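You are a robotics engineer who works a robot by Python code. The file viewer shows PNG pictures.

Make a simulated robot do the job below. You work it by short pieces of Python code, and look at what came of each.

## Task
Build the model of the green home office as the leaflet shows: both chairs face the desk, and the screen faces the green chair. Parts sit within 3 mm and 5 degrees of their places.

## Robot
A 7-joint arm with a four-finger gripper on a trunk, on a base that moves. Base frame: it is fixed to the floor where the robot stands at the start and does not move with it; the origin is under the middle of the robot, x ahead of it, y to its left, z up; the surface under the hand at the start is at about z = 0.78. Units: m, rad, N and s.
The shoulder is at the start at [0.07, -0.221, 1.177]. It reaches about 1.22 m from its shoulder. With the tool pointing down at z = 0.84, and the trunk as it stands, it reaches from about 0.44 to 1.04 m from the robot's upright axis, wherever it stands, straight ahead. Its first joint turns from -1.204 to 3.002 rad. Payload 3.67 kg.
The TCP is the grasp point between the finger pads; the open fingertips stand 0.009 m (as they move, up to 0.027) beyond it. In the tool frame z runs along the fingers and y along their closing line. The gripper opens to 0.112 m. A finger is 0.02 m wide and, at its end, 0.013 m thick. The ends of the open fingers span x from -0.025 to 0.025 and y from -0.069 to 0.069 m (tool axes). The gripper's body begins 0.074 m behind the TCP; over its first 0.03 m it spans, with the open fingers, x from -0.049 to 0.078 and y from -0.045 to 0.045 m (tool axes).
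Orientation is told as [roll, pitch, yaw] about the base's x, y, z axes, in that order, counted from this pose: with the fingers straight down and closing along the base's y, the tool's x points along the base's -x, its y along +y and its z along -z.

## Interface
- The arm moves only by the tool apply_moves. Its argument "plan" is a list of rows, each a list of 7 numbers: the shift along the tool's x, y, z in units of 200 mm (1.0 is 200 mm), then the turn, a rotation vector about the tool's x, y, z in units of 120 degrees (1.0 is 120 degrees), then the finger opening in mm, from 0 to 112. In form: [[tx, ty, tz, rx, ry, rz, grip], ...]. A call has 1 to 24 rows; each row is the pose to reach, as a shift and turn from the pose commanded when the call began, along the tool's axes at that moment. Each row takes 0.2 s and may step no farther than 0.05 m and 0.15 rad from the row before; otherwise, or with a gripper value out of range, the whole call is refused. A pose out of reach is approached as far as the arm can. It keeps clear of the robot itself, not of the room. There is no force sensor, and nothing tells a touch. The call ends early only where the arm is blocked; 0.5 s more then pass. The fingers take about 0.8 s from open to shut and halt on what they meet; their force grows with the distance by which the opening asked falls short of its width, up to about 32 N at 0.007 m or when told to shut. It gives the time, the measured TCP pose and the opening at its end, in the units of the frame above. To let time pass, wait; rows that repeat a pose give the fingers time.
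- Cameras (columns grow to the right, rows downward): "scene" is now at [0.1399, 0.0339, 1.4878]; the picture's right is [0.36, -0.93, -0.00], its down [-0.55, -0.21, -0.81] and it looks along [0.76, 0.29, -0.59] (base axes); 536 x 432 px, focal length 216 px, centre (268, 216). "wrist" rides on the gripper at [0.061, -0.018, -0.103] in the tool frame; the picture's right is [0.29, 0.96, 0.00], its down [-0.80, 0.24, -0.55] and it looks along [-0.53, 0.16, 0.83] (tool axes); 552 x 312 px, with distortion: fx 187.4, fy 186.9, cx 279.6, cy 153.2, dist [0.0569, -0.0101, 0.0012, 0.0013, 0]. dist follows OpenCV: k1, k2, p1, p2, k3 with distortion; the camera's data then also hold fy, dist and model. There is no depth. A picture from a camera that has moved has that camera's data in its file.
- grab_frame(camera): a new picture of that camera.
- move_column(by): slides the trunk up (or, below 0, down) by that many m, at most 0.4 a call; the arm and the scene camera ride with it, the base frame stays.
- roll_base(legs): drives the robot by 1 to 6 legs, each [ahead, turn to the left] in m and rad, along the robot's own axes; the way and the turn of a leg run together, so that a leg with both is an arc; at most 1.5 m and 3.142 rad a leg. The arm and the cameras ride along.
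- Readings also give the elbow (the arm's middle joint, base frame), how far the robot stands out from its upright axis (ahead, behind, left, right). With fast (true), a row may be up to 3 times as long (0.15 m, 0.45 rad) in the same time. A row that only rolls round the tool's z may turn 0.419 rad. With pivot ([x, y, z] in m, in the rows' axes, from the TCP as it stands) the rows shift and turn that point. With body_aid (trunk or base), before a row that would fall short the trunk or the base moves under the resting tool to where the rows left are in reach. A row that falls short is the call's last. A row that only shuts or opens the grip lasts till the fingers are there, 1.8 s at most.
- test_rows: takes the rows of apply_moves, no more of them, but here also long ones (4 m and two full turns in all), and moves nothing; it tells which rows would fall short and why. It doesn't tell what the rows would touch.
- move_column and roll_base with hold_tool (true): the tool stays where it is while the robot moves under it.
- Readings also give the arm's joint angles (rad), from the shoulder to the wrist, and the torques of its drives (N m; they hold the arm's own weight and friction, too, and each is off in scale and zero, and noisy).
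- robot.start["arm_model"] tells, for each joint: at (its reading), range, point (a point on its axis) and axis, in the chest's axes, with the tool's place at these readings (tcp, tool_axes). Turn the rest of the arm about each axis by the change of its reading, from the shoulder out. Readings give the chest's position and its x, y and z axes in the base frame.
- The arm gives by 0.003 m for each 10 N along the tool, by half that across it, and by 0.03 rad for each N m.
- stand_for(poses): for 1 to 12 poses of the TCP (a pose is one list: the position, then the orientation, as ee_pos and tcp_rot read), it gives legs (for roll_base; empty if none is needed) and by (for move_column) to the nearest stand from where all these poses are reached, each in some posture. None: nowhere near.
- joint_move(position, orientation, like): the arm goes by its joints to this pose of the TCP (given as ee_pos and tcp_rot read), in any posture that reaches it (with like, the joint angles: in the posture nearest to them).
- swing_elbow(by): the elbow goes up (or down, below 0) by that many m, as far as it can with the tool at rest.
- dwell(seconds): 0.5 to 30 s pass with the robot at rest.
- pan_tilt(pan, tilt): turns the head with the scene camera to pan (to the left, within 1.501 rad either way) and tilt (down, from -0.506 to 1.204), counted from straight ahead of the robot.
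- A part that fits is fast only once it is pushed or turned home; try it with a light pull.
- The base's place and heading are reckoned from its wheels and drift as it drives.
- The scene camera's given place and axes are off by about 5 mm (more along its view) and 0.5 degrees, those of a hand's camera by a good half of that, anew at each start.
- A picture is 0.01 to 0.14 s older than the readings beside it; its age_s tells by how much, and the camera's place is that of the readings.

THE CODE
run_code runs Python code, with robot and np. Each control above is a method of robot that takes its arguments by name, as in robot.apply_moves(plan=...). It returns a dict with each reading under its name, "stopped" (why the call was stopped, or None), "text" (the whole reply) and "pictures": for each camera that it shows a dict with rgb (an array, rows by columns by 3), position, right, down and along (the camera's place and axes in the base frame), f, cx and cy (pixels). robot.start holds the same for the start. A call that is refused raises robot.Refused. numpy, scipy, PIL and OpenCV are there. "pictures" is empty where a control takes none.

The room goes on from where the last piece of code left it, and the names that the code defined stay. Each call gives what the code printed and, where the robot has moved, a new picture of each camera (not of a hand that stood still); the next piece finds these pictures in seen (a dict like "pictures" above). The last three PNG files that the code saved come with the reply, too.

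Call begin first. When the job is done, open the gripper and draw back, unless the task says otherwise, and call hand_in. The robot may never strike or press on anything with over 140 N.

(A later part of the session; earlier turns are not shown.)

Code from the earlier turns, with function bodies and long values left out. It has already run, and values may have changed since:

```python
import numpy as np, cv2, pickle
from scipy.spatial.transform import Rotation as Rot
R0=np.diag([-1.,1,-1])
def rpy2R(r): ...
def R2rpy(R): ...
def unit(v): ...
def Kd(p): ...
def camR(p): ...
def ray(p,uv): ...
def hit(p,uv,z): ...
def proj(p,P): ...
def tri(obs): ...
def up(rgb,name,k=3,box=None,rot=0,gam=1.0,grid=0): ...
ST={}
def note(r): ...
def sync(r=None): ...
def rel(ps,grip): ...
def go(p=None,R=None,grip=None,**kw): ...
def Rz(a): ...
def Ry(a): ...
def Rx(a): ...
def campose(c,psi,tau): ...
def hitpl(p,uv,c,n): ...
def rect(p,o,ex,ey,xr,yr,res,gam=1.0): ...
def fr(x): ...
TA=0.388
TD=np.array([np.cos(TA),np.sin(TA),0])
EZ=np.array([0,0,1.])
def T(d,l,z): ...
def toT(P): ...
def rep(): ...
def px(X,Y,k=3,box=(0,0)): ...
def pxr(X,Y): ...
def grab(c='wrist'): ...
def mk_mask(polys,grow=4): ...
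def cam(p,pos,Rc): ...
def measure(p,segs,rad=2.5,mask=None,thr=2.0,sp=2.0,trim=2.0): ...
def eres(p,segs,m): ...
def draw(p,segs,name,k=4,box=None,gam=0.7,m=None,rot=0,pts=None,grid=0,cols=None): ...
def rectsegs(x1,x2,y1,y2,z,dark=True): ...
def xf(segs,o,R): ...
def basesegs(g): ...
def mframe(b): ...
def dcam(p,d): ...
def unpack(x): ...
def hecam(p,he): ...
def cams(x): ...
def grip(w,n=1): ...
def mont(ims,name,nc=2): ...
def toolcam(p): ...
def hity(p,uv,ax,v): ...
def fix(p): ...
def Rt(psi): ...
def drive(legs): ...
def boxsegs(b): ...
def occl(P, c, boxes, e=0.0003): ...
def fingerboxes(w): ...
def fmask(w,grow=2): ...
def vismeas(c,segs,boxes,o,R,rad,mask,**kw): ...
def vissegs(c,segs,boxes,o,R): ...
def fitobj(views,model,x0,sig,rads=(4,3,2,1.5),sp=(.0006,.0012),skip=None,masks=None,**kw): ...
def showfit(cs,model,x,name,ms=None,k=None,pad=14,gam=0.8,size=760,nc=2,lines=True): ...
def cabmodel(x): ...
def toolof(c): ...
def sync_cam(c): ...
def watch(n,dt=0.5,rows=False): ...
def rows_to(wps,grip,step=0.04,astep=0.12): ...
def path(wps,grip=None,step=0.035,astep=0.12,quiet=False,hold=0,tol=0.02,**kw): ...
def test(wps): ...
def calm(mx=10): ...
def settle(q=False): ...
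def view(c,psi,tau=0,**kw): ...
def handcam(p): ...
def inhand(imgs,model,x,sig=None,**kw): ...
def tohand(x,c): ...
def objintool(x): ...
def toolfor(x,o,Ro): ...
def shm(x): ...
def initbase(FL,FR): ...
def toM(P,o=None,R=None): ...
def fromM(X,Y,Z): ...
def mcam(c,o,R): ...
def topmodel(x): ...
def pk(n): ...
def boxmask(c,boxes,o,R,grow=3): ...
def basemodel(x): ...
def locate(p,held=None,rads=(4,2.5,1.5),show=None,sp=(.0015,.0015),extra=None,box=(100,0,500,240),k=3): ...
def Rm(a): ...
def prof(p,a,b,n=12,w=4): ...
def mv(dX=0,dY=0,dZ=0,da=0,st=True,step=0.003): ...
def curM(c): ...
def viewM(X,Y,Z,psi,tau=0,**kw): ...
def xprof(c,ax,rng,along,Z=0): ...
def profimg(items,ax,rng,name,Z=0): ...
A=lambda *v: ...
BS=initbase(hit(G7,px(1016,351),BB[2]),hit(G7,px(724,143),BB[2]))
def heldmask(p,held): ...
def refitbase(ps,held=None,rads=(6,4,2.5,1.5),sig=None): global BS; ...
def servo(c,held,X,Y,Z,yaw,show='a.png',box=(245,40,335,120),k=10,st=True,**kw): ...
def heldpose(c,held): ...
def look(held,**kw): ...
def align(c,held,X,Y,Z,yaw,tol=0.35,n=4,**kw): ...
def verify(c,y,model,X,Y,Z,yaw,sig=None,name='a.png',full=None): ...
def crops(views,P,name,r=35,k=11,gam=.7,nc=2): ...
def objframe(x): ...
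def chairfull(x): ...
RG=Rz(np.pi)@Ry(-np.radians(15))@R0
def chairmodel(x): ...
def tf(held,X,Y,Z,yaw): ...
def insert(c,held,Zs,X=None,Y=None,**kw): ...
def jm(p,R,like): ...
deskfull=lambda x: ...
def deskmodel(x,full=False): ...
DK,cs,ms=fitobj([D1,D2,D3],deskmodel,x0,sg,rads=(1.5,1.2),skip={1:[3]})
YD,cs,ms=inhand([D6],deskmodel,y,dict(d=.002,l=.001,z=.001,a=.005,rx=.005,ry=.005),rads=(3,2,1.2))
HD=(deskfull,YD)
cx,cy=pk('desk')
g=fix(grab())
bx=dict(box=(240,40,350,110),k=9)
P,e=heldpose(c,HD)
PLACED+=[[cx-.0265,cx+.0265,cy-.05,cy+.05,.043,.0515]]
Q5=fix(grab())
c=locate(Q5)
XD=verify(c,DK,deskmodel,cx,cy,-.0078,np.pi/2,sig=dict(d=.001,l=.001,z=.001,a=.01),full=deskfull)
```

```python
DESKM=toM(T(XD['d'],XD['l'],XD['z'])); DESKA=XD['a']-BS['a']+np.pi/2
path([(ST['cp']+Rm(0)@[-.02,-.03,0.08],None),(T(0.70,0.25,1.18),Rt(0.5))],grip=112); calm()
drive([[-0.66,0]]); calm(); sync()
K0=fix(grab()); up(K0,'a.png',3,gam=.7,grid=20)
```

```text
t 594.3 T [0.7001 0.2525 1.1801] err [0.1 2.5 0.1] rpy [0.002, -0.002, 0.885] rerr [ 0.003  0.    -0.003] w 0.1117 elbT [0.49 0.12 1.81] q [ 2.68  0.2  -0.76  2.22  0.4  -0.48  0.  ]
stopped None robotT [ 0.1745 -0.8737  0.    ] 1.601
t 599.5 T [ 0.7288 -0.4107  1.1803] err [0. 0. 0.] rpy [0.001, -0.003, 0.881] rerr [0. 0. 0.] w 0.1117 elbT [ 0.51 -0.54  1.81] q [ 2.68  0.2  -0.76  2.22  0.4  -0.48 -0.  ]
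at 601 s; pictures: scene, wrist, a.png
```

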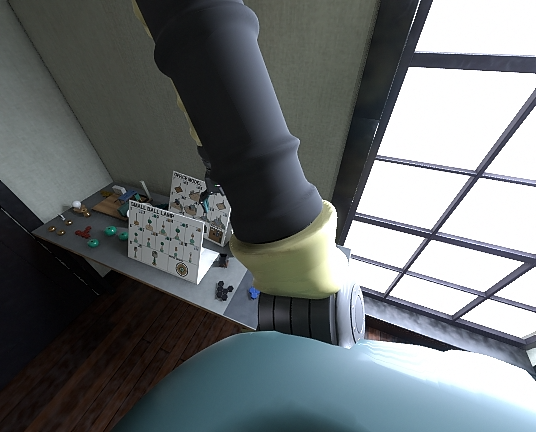

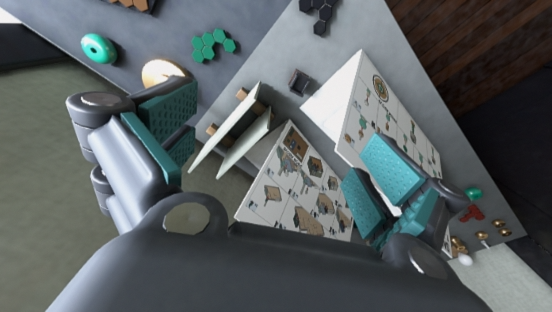

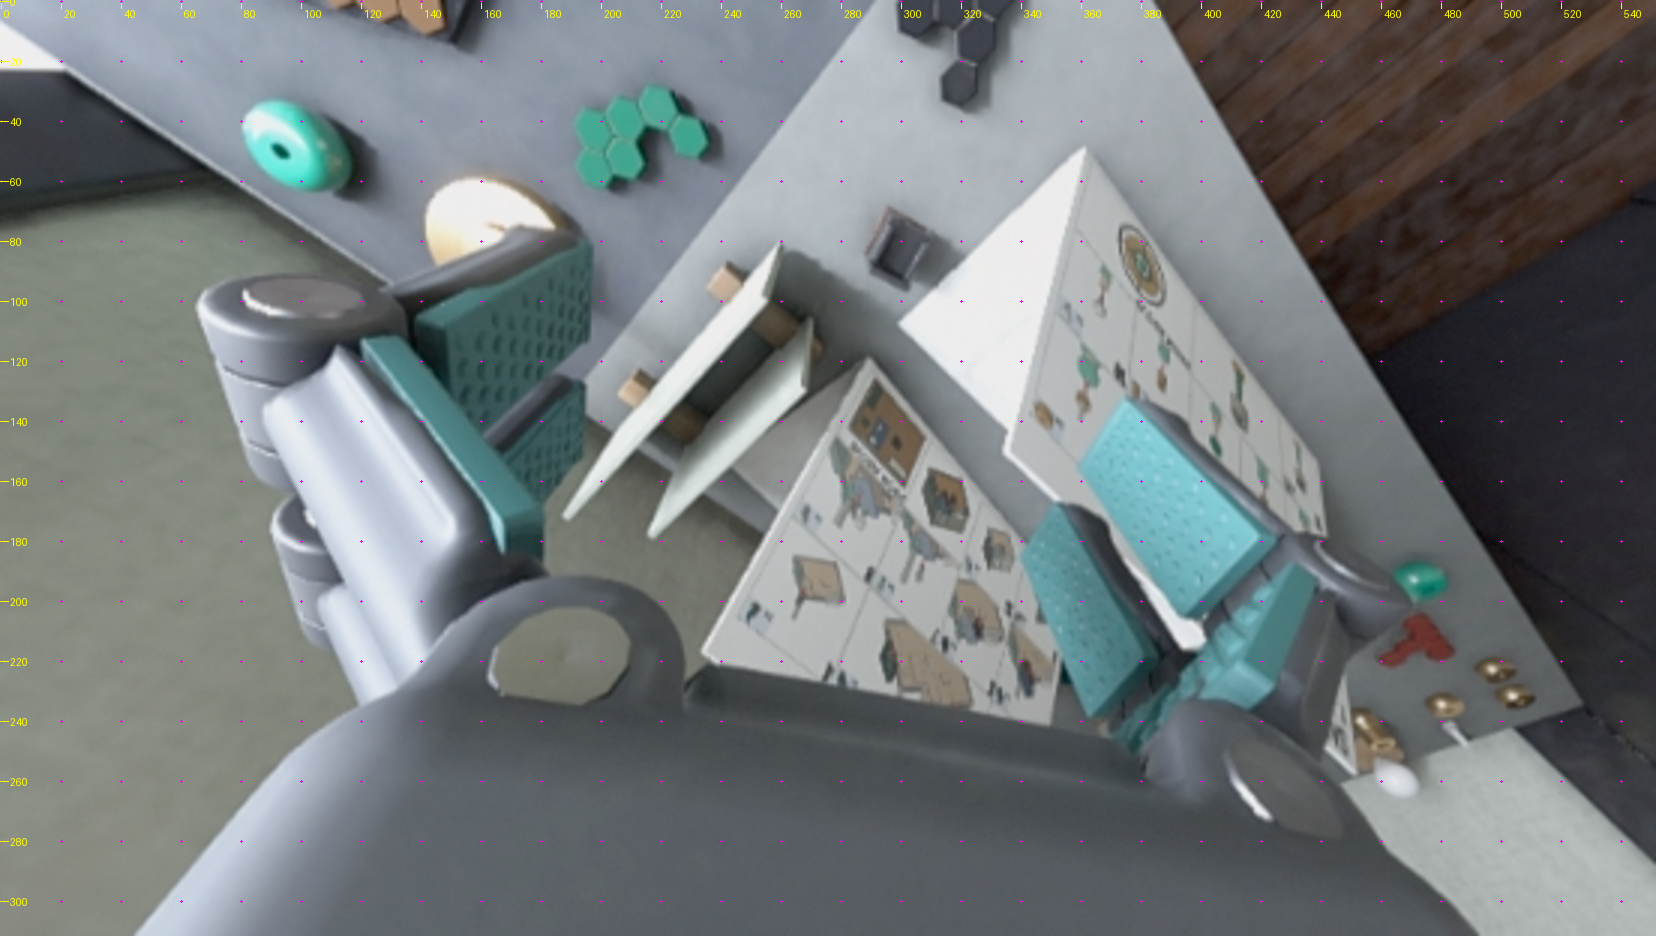

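```python
K1=view(T(0.60,-0.40,1.17),0.2,0)
K2=view(T(0.70,-0.55,1.14),1.3,0)
up(K1,'a.png',3,gam=.8,grid=20);up(K2,'b.png',3,gam=.8,grid=20)
```

```text
t 605.1 T [ 0.6629 -0.3877  1.0661] err [ 0.5  0.  -0.9] rpy [-0.001, 0.003, 0.296] rerr [-0.002  0.003  0.001] w 0.1117 elbT [ 0.52 -0.45  1.74] q [ 2.46  0.24 -0.57  2.25  0.75 -0.27  0.38]
t 610.3 T [ 0.7188 -0.488   1.0351] err [ 1.4  0.8 -1.9] rpy [0.003, -0.001, 1.395] rerr [0.002 0.003 0.   ] w 0.1117 elbT [ 0.67 -0.54  1.73] q [ 2.6   0.52 -0.7   2.33  0.11 -0.08 -0.36]
at 610 s; pictures: scene, wrist, a.png, b.png
```

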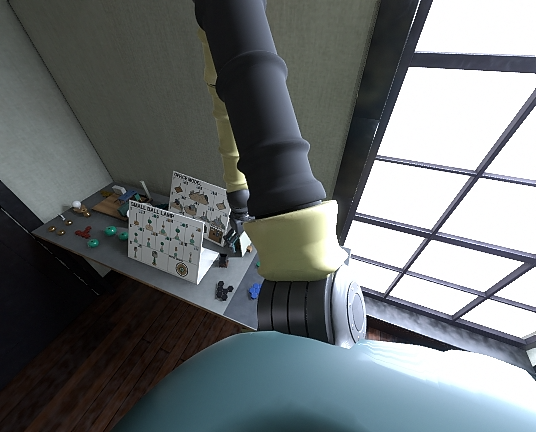

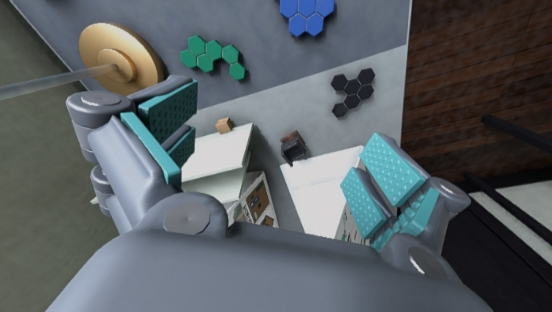

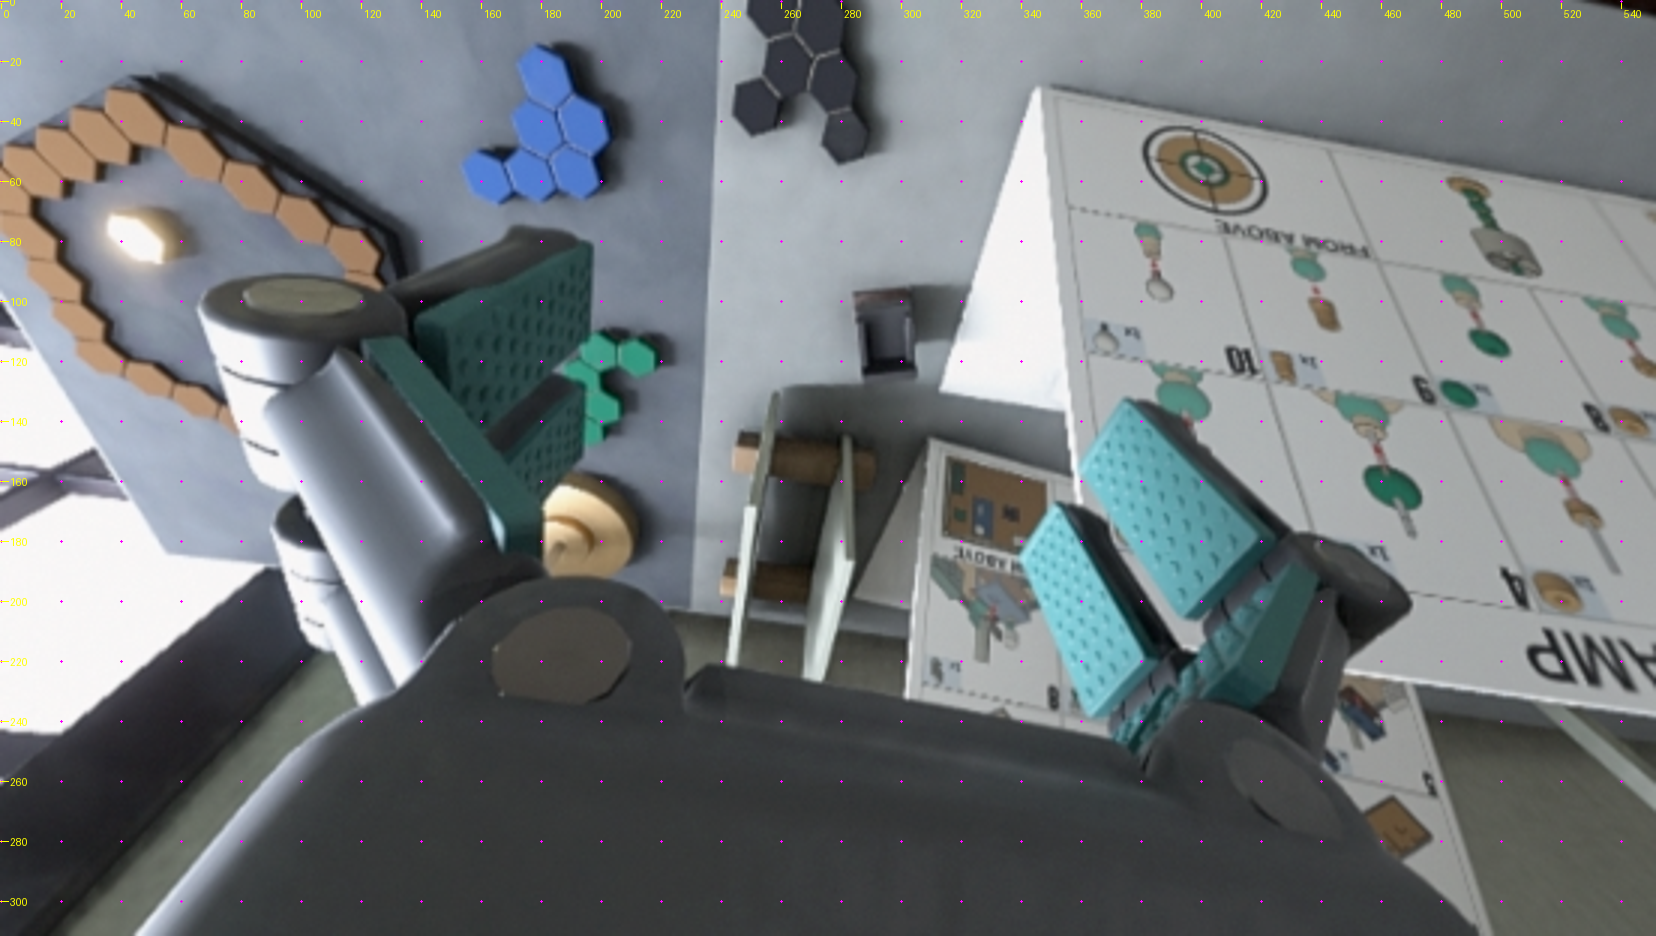

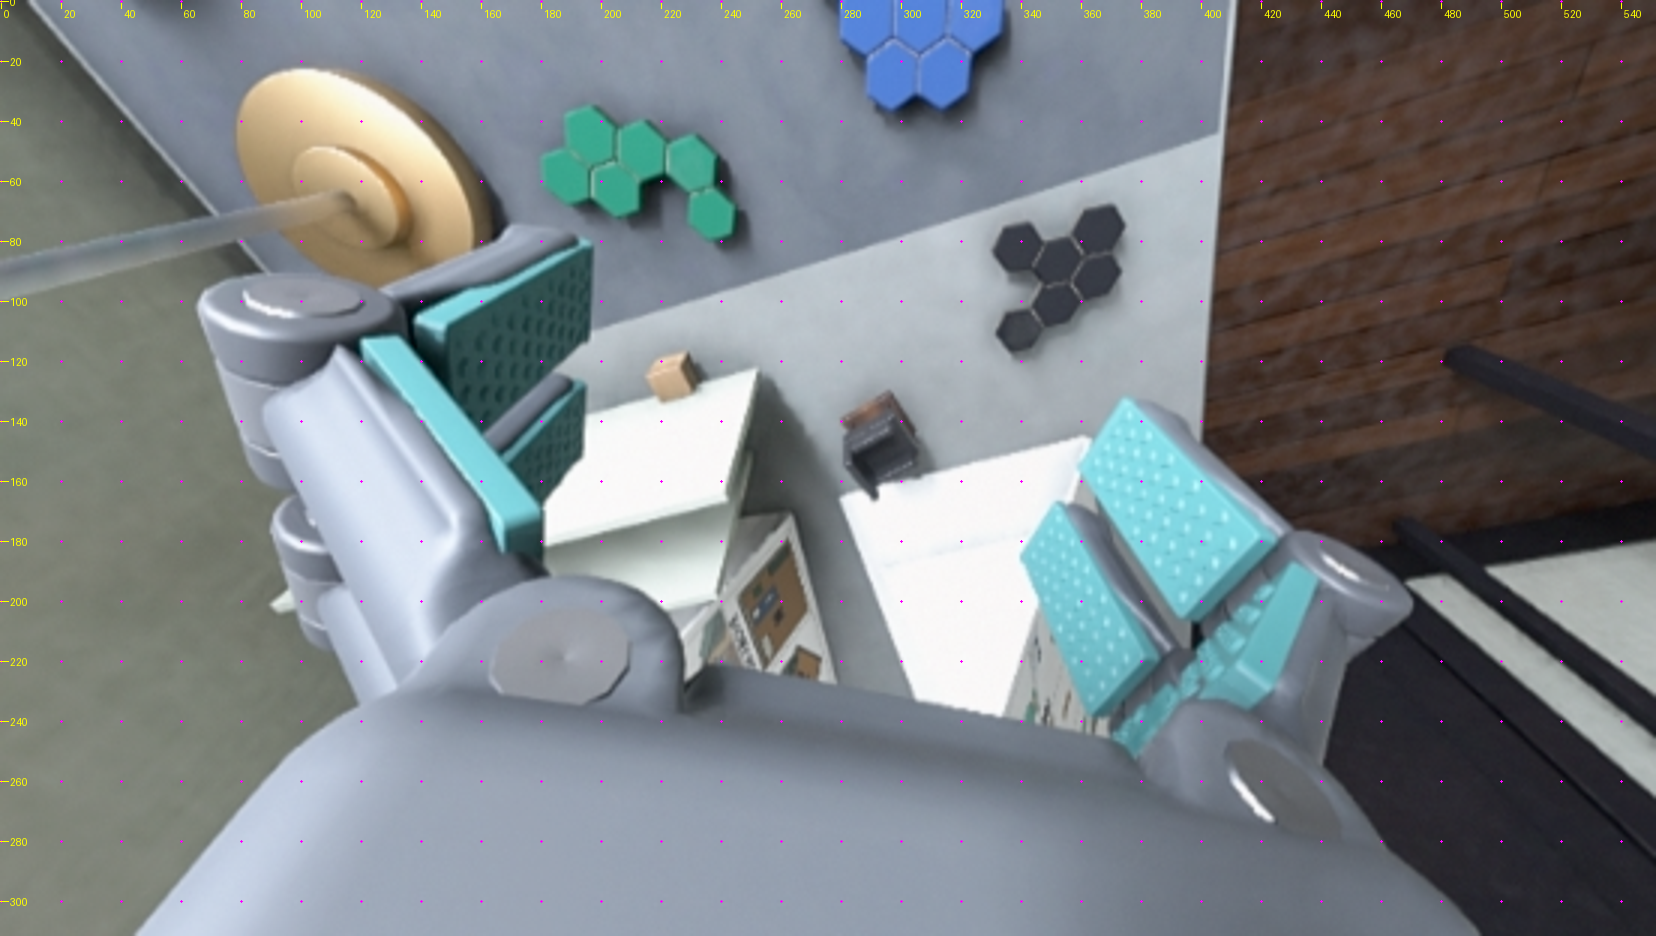

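```python
K={'leaf top':[(K0,(1005,454)),(K1,(1090,652))][:1],'leaf foot front':[(K0,(1085,148)),(K1,(1039,87)),(K2,(1087,436))],'leaf foot back':[(K0,(899,324)),(K1,(940,390)),(K2,(839,497))],
'long top near':[(K0,(767,297)),(K1,(750,507)),(K2,(727,500))],'long bot near':[(K0,(780,243)),(K1,(776,392)),(K2,(757,369))],
'short top near':[(K0,(806,388)),(K1,(850,561)),(K2,(716,595))],'short bot near':[(K0,(811,320)),(K1,(846,437)),(K2,(752,453))],
'office foot':[(K0,(869,358)),(K1,(930,437)),(K2,(793,514))],'chair':[(K0,(900,248)),(K1,(886,333)),(K2,(880,450))]}
PP={}
for k,v in K.items():
    if len(v)==1: print(k,toT(hit(v[0][0],px(*v[0][1]),1.055))); continue
    PP[k],e=tri([(p,px(*u)) for p,u in v]); print(k,toT(PP[k]),np.abs(e).max())
print('far tops',toT(hit(K0,px(566,518),PP['long top near'][2])),toT(hit(K0,px(652,537),PP['short top near'][2])))
print('rod',toT(hit(K2,px(345,202),0.80)))
crops([K0,K1,K2],PP['chair'],'a.png',r=22,k=16,gam=.6)
```

```text
leaf top [ 0.7319 -0.295   1.055 ]
leaf foot front [ 0.5808 -0.2879  0.7744] 0.5
leaf foot back [ 0.774  -0.2873  0.7802] 0.2
long top near [ 0.794  -0.41    0.9307] 0.4
long bot near [ 0.7977 -0.4109  0.7839] 0.7
short top near [ 0.8252 -0.3486  0.9265] 0.5
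short bot near [ 0.825  -0.3495  0.7873] 0.4
office foot [ 0.8145 -0.2836  0.7837] 0.4
chair [ 0.7273 -0.3438  0.8132] 1.1
far tops [ 1.0416 -0.4061  0.9307] [ 1.015  -0.3451  0.9265]
rod [ 0.9711 -0.5657  0.8   ]
at 610 s; pictures: a.png
```

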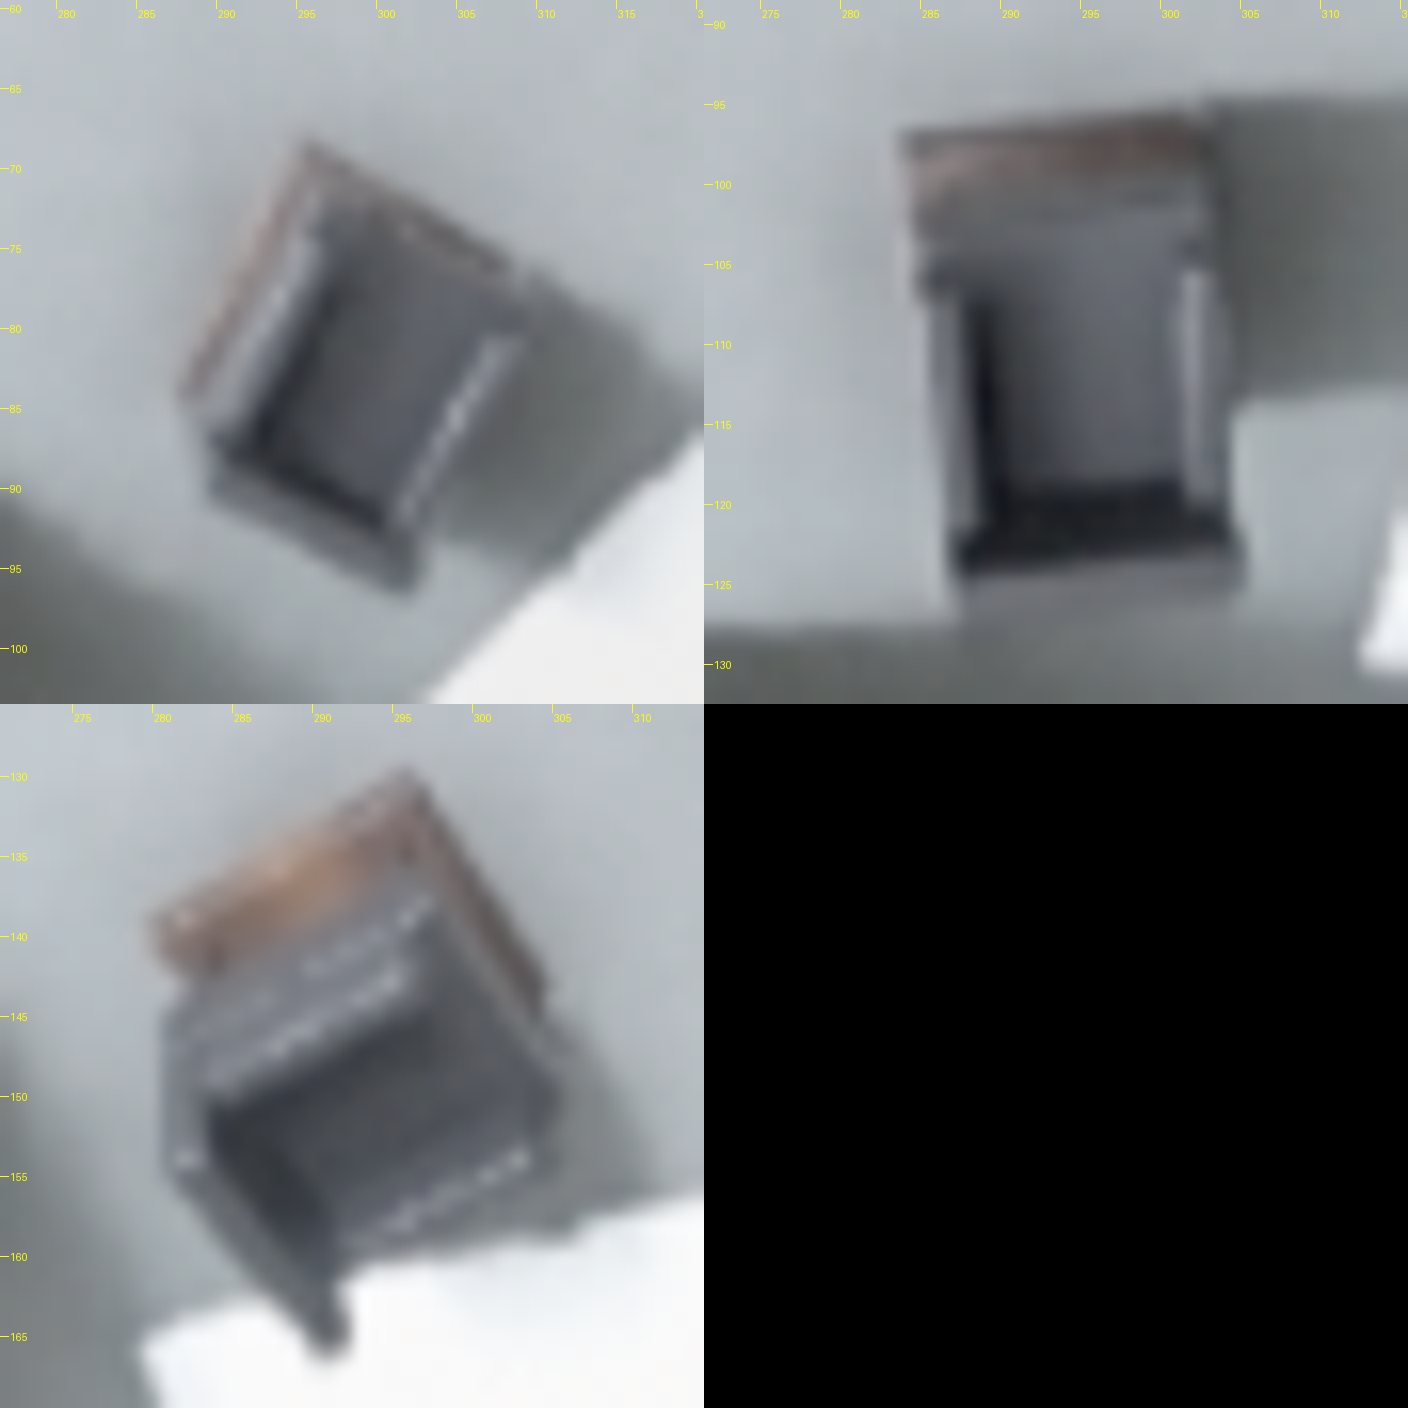

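```python
def Rtt(psi,tau): return Rz(TA+psi)@Ry(-np.radians(tau))@R0
grip(56)
path([(T(0.66,-0.47,1.0),Rt(1.3)),(T(0.70,-0.405,0.885),Rtt(1.45,5))],step=0.025); calm(); K3=fix(grab())
path([(T(0.65,-0.44,0.90),Rtt(0.8,10)),(T(0.675,-0.385,0.875),Rtt(0.35,15))],step=0.02); calm(); K4=fix(grab())
crops([K3,K4],PP['chair'],'a.png',r=40,k=10,gam=.6)
```

```text
grip 56 -> 0.0557 None
t 614.6 T [ 0.7009 -0.4047  0.8843] err [ 0.9  0.3 -0.7] rpy [0.004, -0.087, 1.833] rerr [-0.001  0.004 -0.005] w 0.0557 elbT [ 0.71 -0.44  1.59] q [ 2.21  0.66 -0.38  2.12 -0.08  0.13 -0.51]
t 619.8 T [ 0.6764 -0.3849  0.8749] err [ 1.4  0.1 -0.1] rpy [-0.001, -0.263, 0.739] rerr [ 0.    -0.002  0.001] w 0.0557 elbT [ 0.68 -0.41  1.57] q [ 2.13  0.6  -0.22  2.16  0.64  0.43 -0.  ]
at 622 s; pictures: scene, wrist, a.png
```

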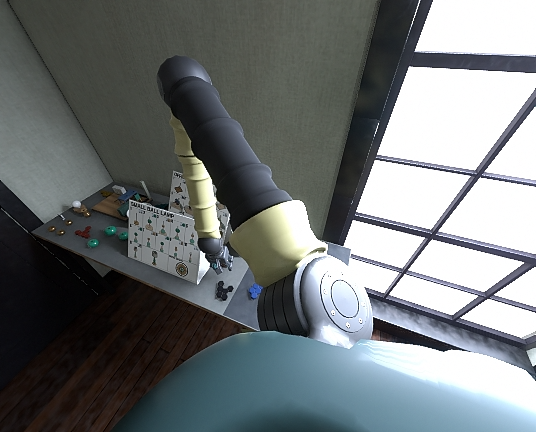

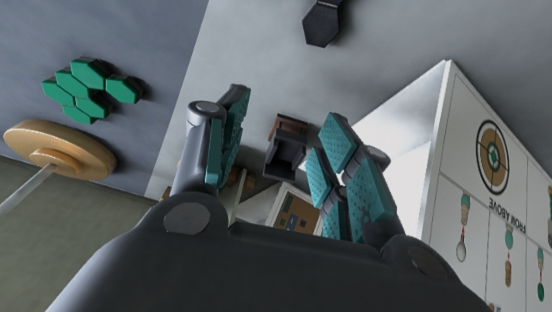

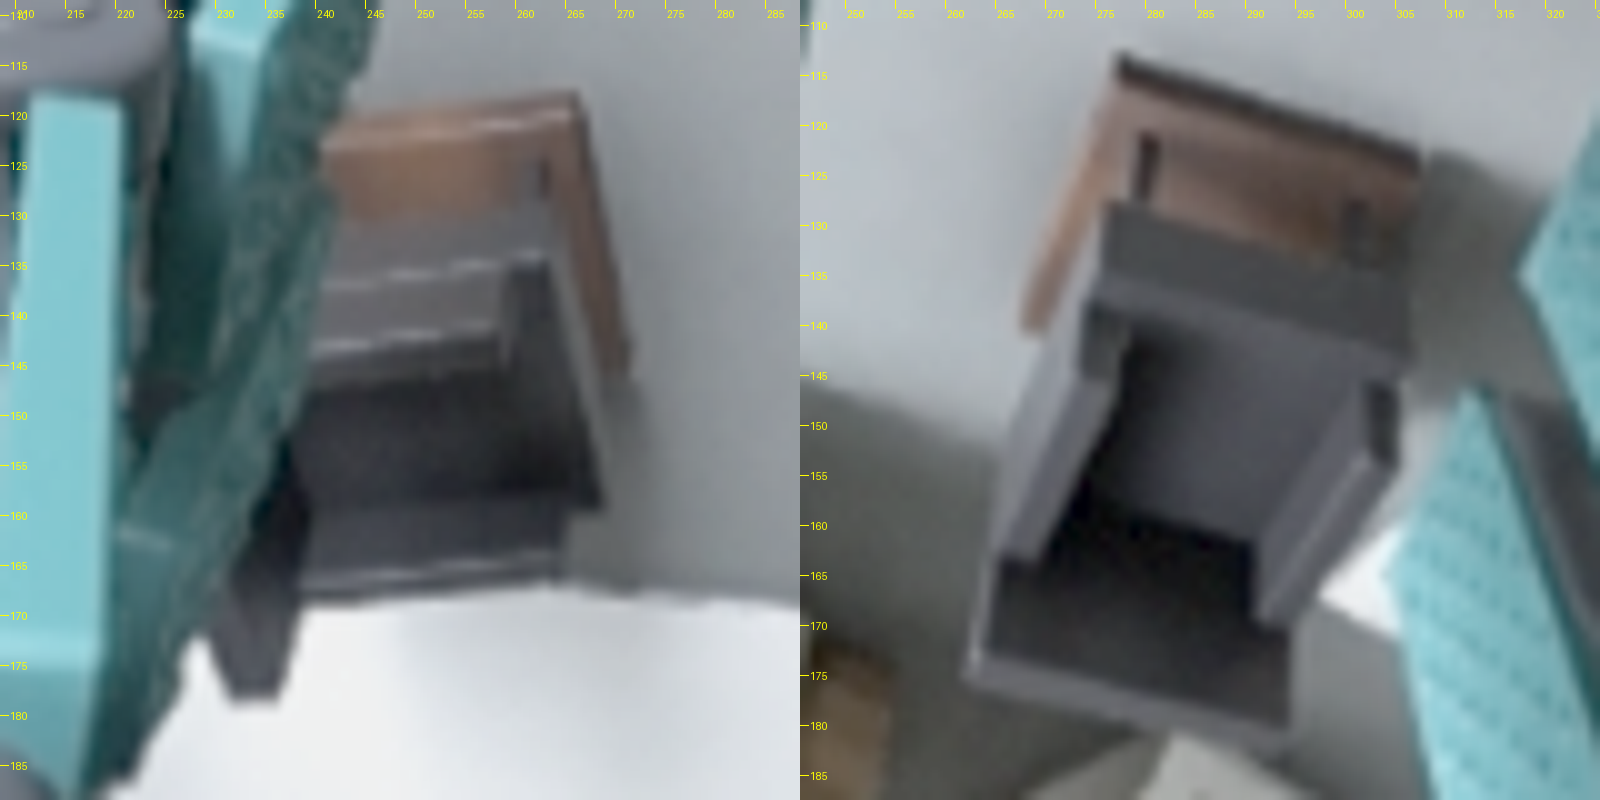

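```python
K={'plb f+':[(K4,(277.3,112.5)),(K3,(266,117.5))],'plt f+':[(K4,(277,115.5)),(K3,(266.5,119.7))],'plt f-':[(K4,(307.8,125.3)),(K3,(271.7,146))],'plt b+':[(K4,(267.5,140.5)),(K0,(287.7,84.5)),(K2,(279.8,140.5))],
'st f+':[(K4,(275.3,134.7)),(K3,(263.5,134))],'st f-':[(K4,(306.5,143.5)),(K3,(268.7,159.5))],'sb f+':[(K4,(275.7,127.3)),(K3,(263.3,128))],
'arm f+':[(K4,(273.5,145.3)),(K3,(258.5,141.3))],'arm f-':[(K4,(305.3,154.3)),(K3,(264.5,167))],
'bk f-':[(K4,(294.3,180.3)),(K3,(236.5,178.3)),(K1,(305.3,123))],'bk r+':[(K4,(262,176)),(K0,(289.5,90.7)),(K2,(280.5,154.5))],'bk r-':[(K3,(231.5,178.7)),(K0,(301.7,96.7))]}
PK_={}
for k,v in K.items():
    PK_[k],e=tri(v); print(k,toT(PK_[k]),np.abs(e).max())
v=toT(PK_['plt f+']+PK_['st f+']+PK_['arm f+']-PK_['plt f-']-PK_['st f-']-PK_['arm f-']); a=np.arctan2(v[1],v[0])-np.pi/2; print(a)
o=(PK_['plt b+']+PK_['plt f-'])/2; o[2]=.779; print(toT(o))
for k in PK_: print(k,np.round((PK_[k]-o)@Rz(TA+a)*1000,1))
```

```text
plb f+ [ 0.7145 -0.369   0.781 ] 0.1
plt f+ [ 0.7135 -0.3695  0.7877] 0.4
plt f- [ 0.7023 -0.3337  0.7877] 0.1
plt b+ [ 0.7535 -0.3558  0.7872] 0.2
st f+ [ 0.7145 -0.3682  0.8171] 0.8
st f- [ 0.7045 -0.3345  0.8161] 0.2
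sb f+ [ 0.7157 -0.368   0.8046] 0.5
arm f+ [ 0.7182 -0.3664  0.8284] 0.6
arm f- [ 0.7083 -0.3331  0.828 ] 0.2
bk f- [ 0.7364 -0.3232  0.8412] 0.5
bk r+ [ 0.7525 -0.3551  0.8423] 0.5
bk r- [ 0.7412 -0.3239  0.8425] 0.0
-2.8479953200295807
[ 0.7279 -0.3447  0.779 ]
plb f+ [19.9 19.3  2. ]
plt f+ [20.9 19.6  8.7]
plt f- [ 21.3 -18.    8.7]
plt b+ [-21.3  18.    8.2]
st f+ [19.7 18.6 38.1]
st f- [ 19.4 -16.5  37.1]
sb f+ [18.5 18.8 25.6]
arm f+ [15.6 17.9 49.4]
arm f- [ 15.5 -16.8  49. ]
bk f- [-14.4 -18.1  62.2]
bk r+ [-20.5  17.1  63.3]
bk r- [-18.7 -16.1  63.5]
at 622 s; pictures: none, as the robot has not moved
```

```python
def armmodel(x,full=False):
    o,R=objframe(x); w=x['W']/2; p=x['Lp']/2; q=x['Wp']/2
    B=[[-p,p,-q,q,0,x['hp']],[x['xb'],x['xf'],-w,w,x['z1'],x['z2']],[x['xb'],x['xb']+x['t'],-w,w,x['z2'],x['H']],
       [x['xb']+x['t'],x['xa'],w-x['ta'],w,x['z2'],x['za']],[x['xb']+x['t'],x['xa'],-w,-w+x['ta'],x['z2'],x['za']]]
    S=sum([boxsegs(b) for b in B],[])
    if not full:
        keep={0,1,2,3,5, 13,17,21,22, 24,25,26,27, 36,37,38, 48,49,50}
        S=[s if i in keep else None for i,s in enumerate(S)]
    return o,R,S,B
armfull=lambda x: armmodel(x,True)
d_,l_,_=toT(o)
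x0=dict(d=d_,l=l_+.0003,z=.779,a=a,rx=0,ry=0,Lp=.0415,Wp=.0375,hp=.008,W=.035,xb=-.0197,xf=.0197,t=.0053,z1=.0255,z2=.0375,H=.063,xa=.0155,ta=.0045,za=.049)
PG2=np.array([.002,0,.052]); o,R=objframe(x0)
go(o+R@(PG2+[.025,.008,.04]),R@RG,grip=52,step=0.015); settle(); K5=fix(grab())
sg=dict(d=.002,l=.002,a=.02,**{k:.0005 for k in('Lp','Wp','hp','W','xb','xf','t','z1','z2','H','xa','ta','za')})
AC,cs,ms=fitobj([K3,K4,K5],armmodel,x0,sg,rads=(2.5,1.5,1.0),trim=1.5)
showfit(cs,armfull,AC,'a.png',ms,pad=8,gam=.6)
```

```text
t 623.2 T [ 0.7067 -0.3587  0.8704] err [ 2.3  1.1 -0.6] rpy [-0.001, -0.266, 0.682] rerr [ 0.002 -0.004  0.   ] w 0.0516 elbT [ 0.67 -0.39  1.57] q [ 2.11  0.57 -0.25  2.08  0.7   0.35 -0.  ]
t 627.2 T [ 0.7066 -0.3588  0.8703] err [ 2.2  1.1 -0.7] rpy [-0.001, -0.266, 0.682] rerr [ 0.002 -0.004  0.   ] w 0.0516 elbT [ 0.67 -0.39  1.57] q [ 2.11  0.57 -0.25  2.08  0.7   0.35 -0.  ]
d=728.8(0.4) l=-344.0(0.4) a=-2831.2(4.2) Lp=41.2(0.3) Wp=37.4(0.3) hp=7.0(0.2) W=35.2(0.2) xb=-19.5(0.4) xf=19.9(0.2) t=6.1(0.2) z1=25.5(0.3) z2=36.6(0.3) H=62.9(0.3) xa=16.0(0.4) ta=4.3(0.1) za=48.6(0.3)
n [71, 148, 176] med [0.2, 0.13, 0.16] dcam max 1.2
at 627 s; pictures: scene, wrist, a.png
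```

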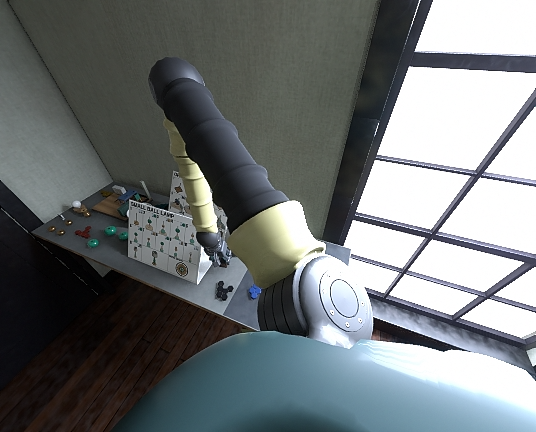

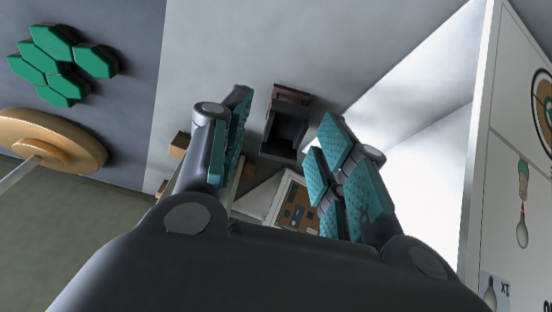

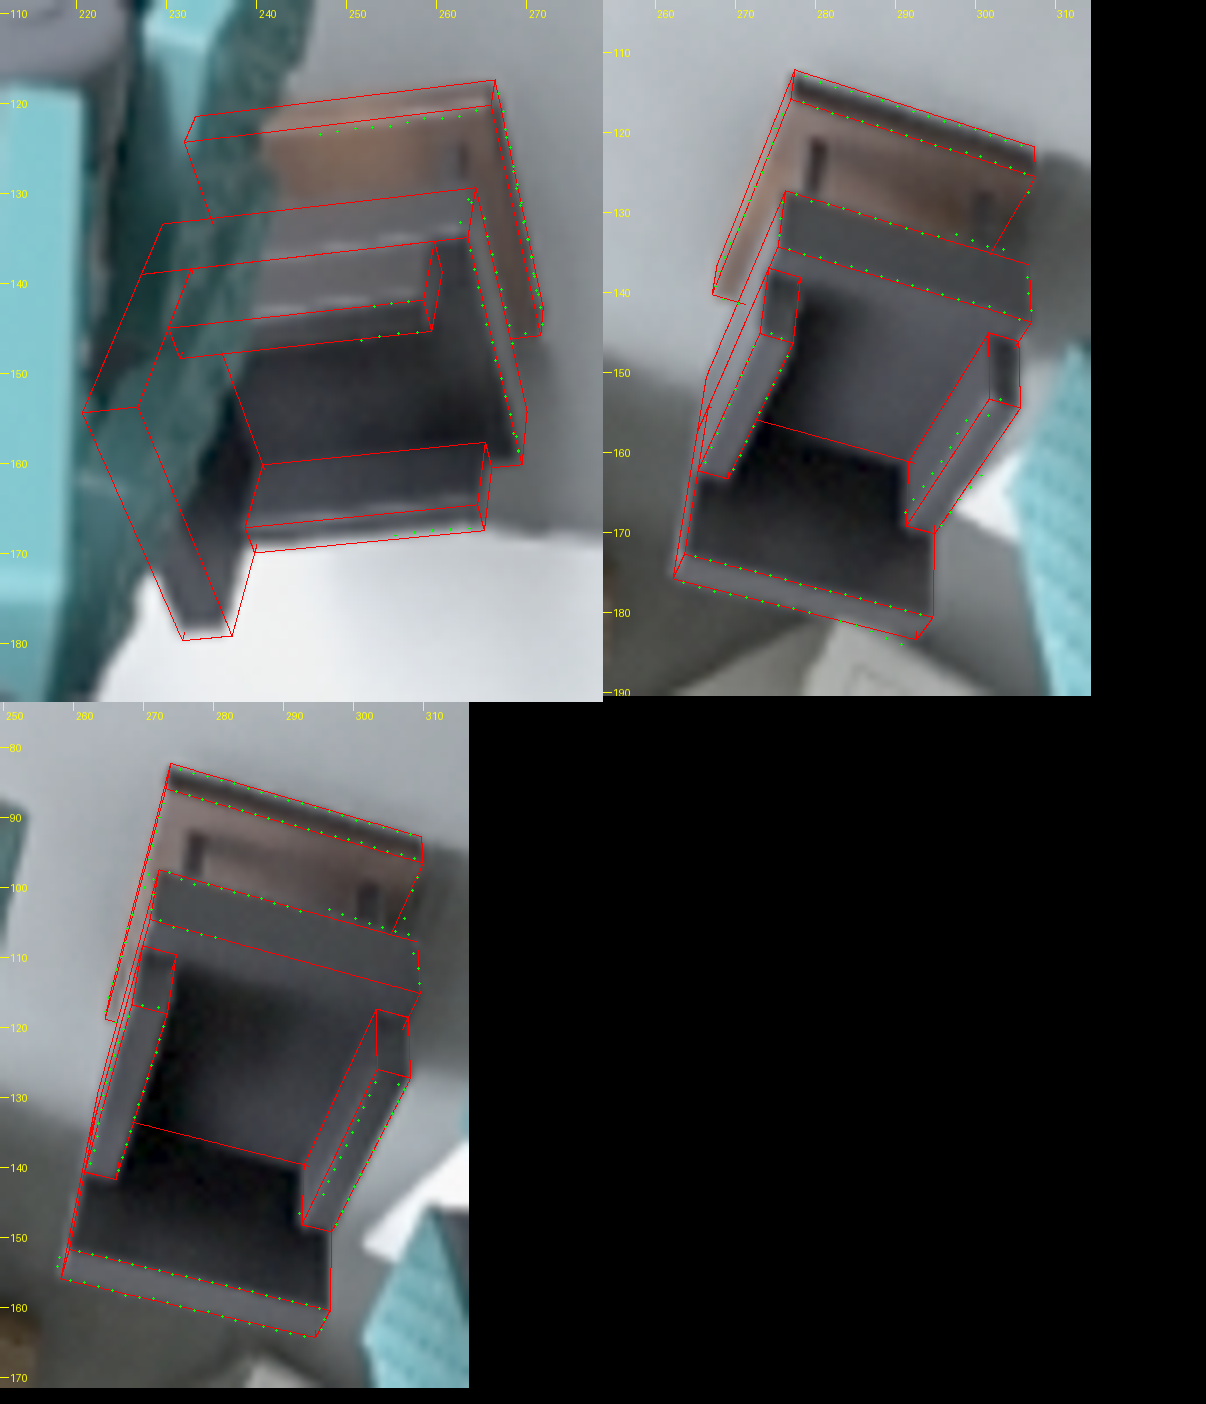

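```python
print('leaflet edge',toT(np.array([hitpl(K5,np.array(u,float),T(.58,0,.78),unit(-TD*0.275+EZ*0.155)) for u in[(494,0),(478,140),(462,270)]])))
sync_cam(cs[2]); o,R=objframe(AC)
path([(o+R@(PG2+[.012,.0,.035]),R@RG),(o+R@PG2,R@RG)],step=0.01); settle(); K6=fix(grab())
X2,cs,ms=fitobj([K6],armmodel,AC,dict(d=.002,l=.002,z=.001,a=.01),rads=(3,2,1.2))
tp,tR=toolof(cs[0]); o,R=objframe(X2); print('tcp in chair',(tp-o)@R*1000, Rot.from_matrix(R.T@tR@RG.T).as_rotvec())
showfit(cs,armfull,X2,'a.png',ms,pad=30,size=1000,gam=.6)
```

```text
leaflet edge [[ 0.5886 -0.2887  0.7953]
 [ 0.6354 -0.29    0.8783]
 [ 0.6649 -0.2955  0.9307]]
resync mm [ 0.8  0.9 -1. ] [ 0.0023 -0.0038  0.0002]
t 630.1 T [ 0.7292 -0.3442  0.8309] err [ 2.3  0.5 -0.1] rpy [-0.002, -0.257, 0.691] rerr [-0.005  0.002 -0.008] w 0.0516 elbT [ 0.67 -0.39  1.53] q [ 2.02  0.59 -0.23  1.97  0.69  0.3  -0.02]
t 634.1 T [ 0.7291 -0.344   0.8309] err [ 2.3  0.6 -0.1] rpy [0.0, -0.256, 0.691] rerr [-0.004  0.004 -0.007] w 0.0516 elbT [ 0.67 -0.39  1.53] q [ 2.02  0.59 -0.23  1.97  0.69  0.3  -0.02]
d=729.1(0.6) l=-343.9(0.6) z=779.2(0.5) a=-2824.1(4.3)
n [208] med [0.21] dcam max 0.9
tcp in chair [ 0.931   0.1123 51.7567] [ 0.0021 -0.0058 -0.0144]
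at 634 s; pictures: scene, wrist, a.png
```

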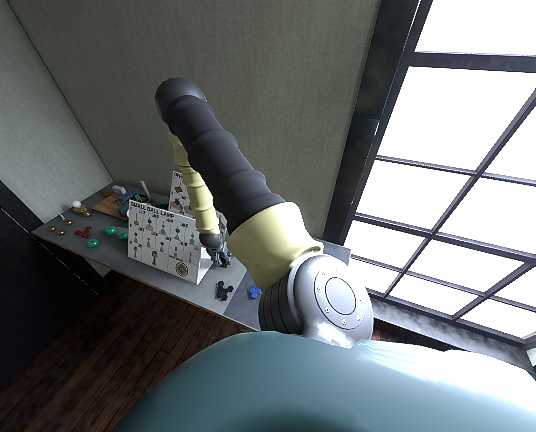

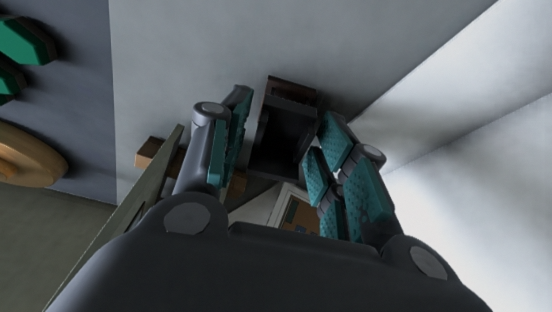

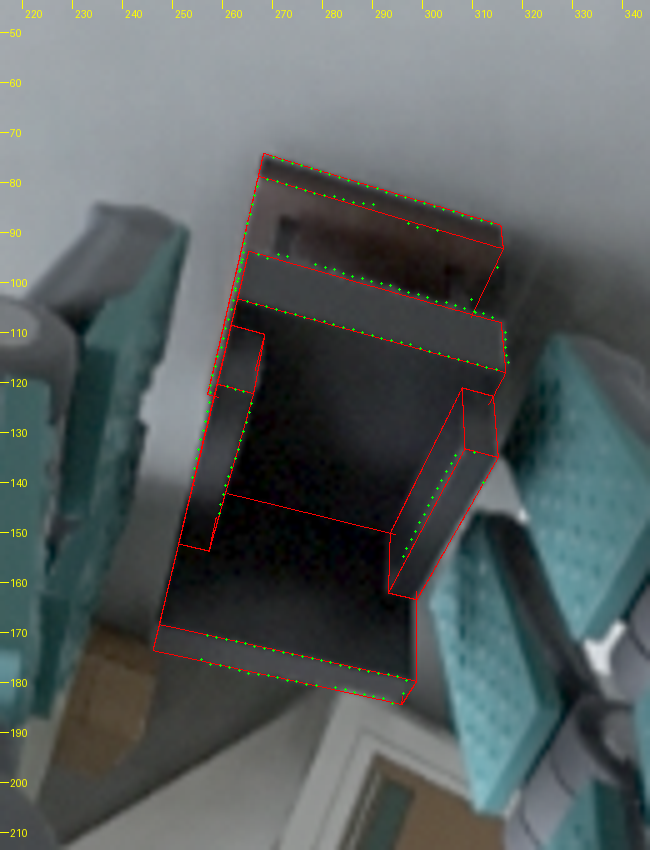

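```python
for w in (43,38,33,0): grip(w)
K7=fix(grab())
path([(ST['cp']+[0,0,0.015],None),(ST['cp']+R@[.05,.035,.035],None),(T(0.66,-0.44,0.89),None)],step=0.012); calm(); K8=fix(grab())
y=tohand(X2,K7); y.update(l=0.0004,a=np.pi)
YA,cs,ms=inhand([K8],armmodel,y,dict(d=.002,l=.001,z=.001,a=.004,rx=.004,ry=.006),rads=(3,2,1.2),masks=[mk_mask([[(215,82),(260,85),(262,100),(250,170),(215,200)]],1)])
o,R,S,B=armfull(YA)
mont([draw(cs[0],vissegs(cs[0],S,B,o,R),None,7,(235,65,335,195),gam=.6,grid=10,m=ms[0]),draw(K8,[],None,7,(235,65,335,195),gam=.6,grid=10)],'a.png')
```

```text
grip 43 -> 0.0429 None
grip 38 -> 0.0376 None
grip 33 -> 0.0357 None
grip 0 -> 0.0357 None
t 642.0 T [ 0.6604 -0.4414  0.89  ] err [ 0.4 -1.4  0. ] rpy [0.002, -0.258, 0.698] rerr [-0.001  0.004  0.   ] w 0.0357 elbT [ 0.71 -0.44  1.58] q [ 2.18  0.68 -0.24  2.29  0.58  0.55  0.03]
d=-11.8(0.1) l=0.6(0.1) z=-50.2(0.2) a=3141.6(2.9) rx=0.3(2.7) ry=-252.7(2.8)
n [218] med [0.12] dcam max 0.0
at 644 s; pictures: scene, wrist, a.png
```

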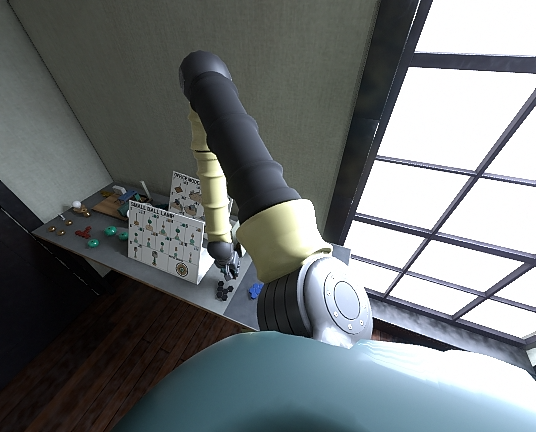

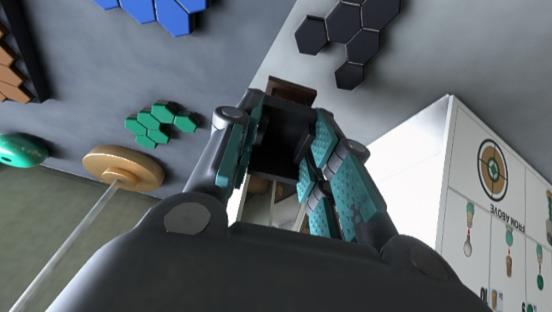

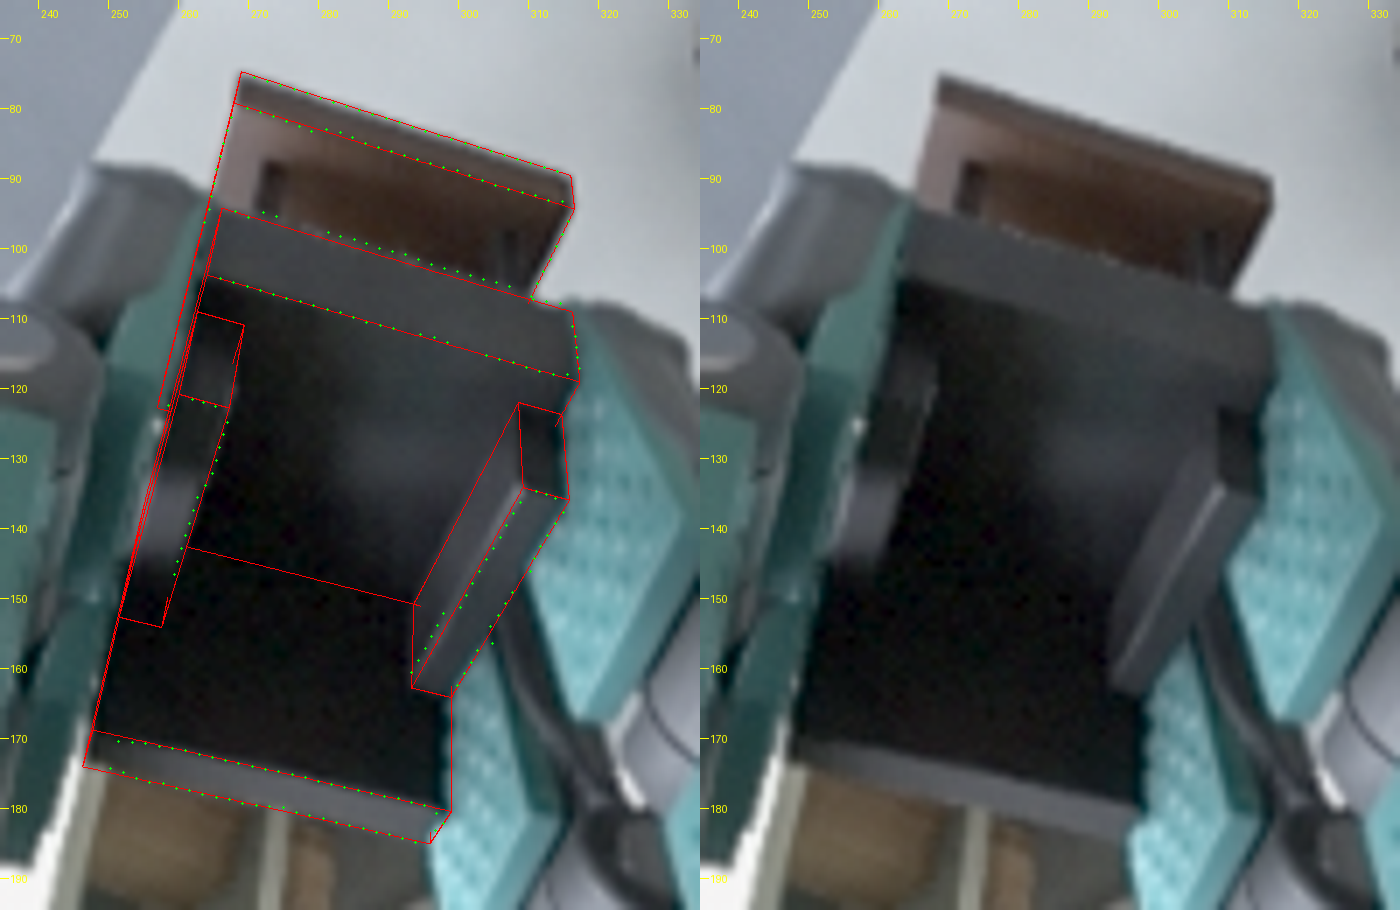

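```python
HA=(armfull,YA)
path([(T(0.66,-0.46,1.15),None),(T(0.78,-0.45,1.16),Rtt(1.0,15))]); calm(); assert ST['w']>.034
drive([[0.68,0]]); calm(); sync(); assert ST['w']>.034
go(T(0.80,0.46,1.12),Rtt(1.5,15)); calm(); assert ST['w']>.034
g=fix(grab()); o,R,S,_=basemodel(BS); draw(g,xf(S,o,R),'a.png',3,grid=20)
```

```text
t 648.6 T [ 0.7813 -0.4499  1.1598] err [ 1.3  0.1 -0.2] rpy [0.005, -0.262, 1.385] rerr [ 0.001  0.005 -0.002] w 0.0357 elbT [ 0.62 -0.64  1.82] q [ 2.88  0.42 -0.84  2.33  0.22 -0.08 -0.52]
stopped None robotT [ 0.1472 -0.177   0.    ] 1.609
t 654.4 T [0.7572 0.2472 1.1579] err [0. 0. 0.] rpy [0.005, -0.262, 1.385] rerr [0. 0. 0.] w 0.0357 elbT [0.6  0.05 1.82] q [ 2.88  0.42 -0.84  2.33  0.22 -0.08 -0.52]
t 658.8 T [0.8002 0.4594 1.1219] err [ 0.2 -0.6  1.9] rpy [0.0, -0.264, 1.888] rerr [0.002 0.001 0.   ] w 0.0357 elbT [0.66 0.16 1.73] q [ 2.61  0.58 -0.53  1.85  0.03 -0.33 -0.69]
at 660 s; pictures: scene, wrist, a.png
```

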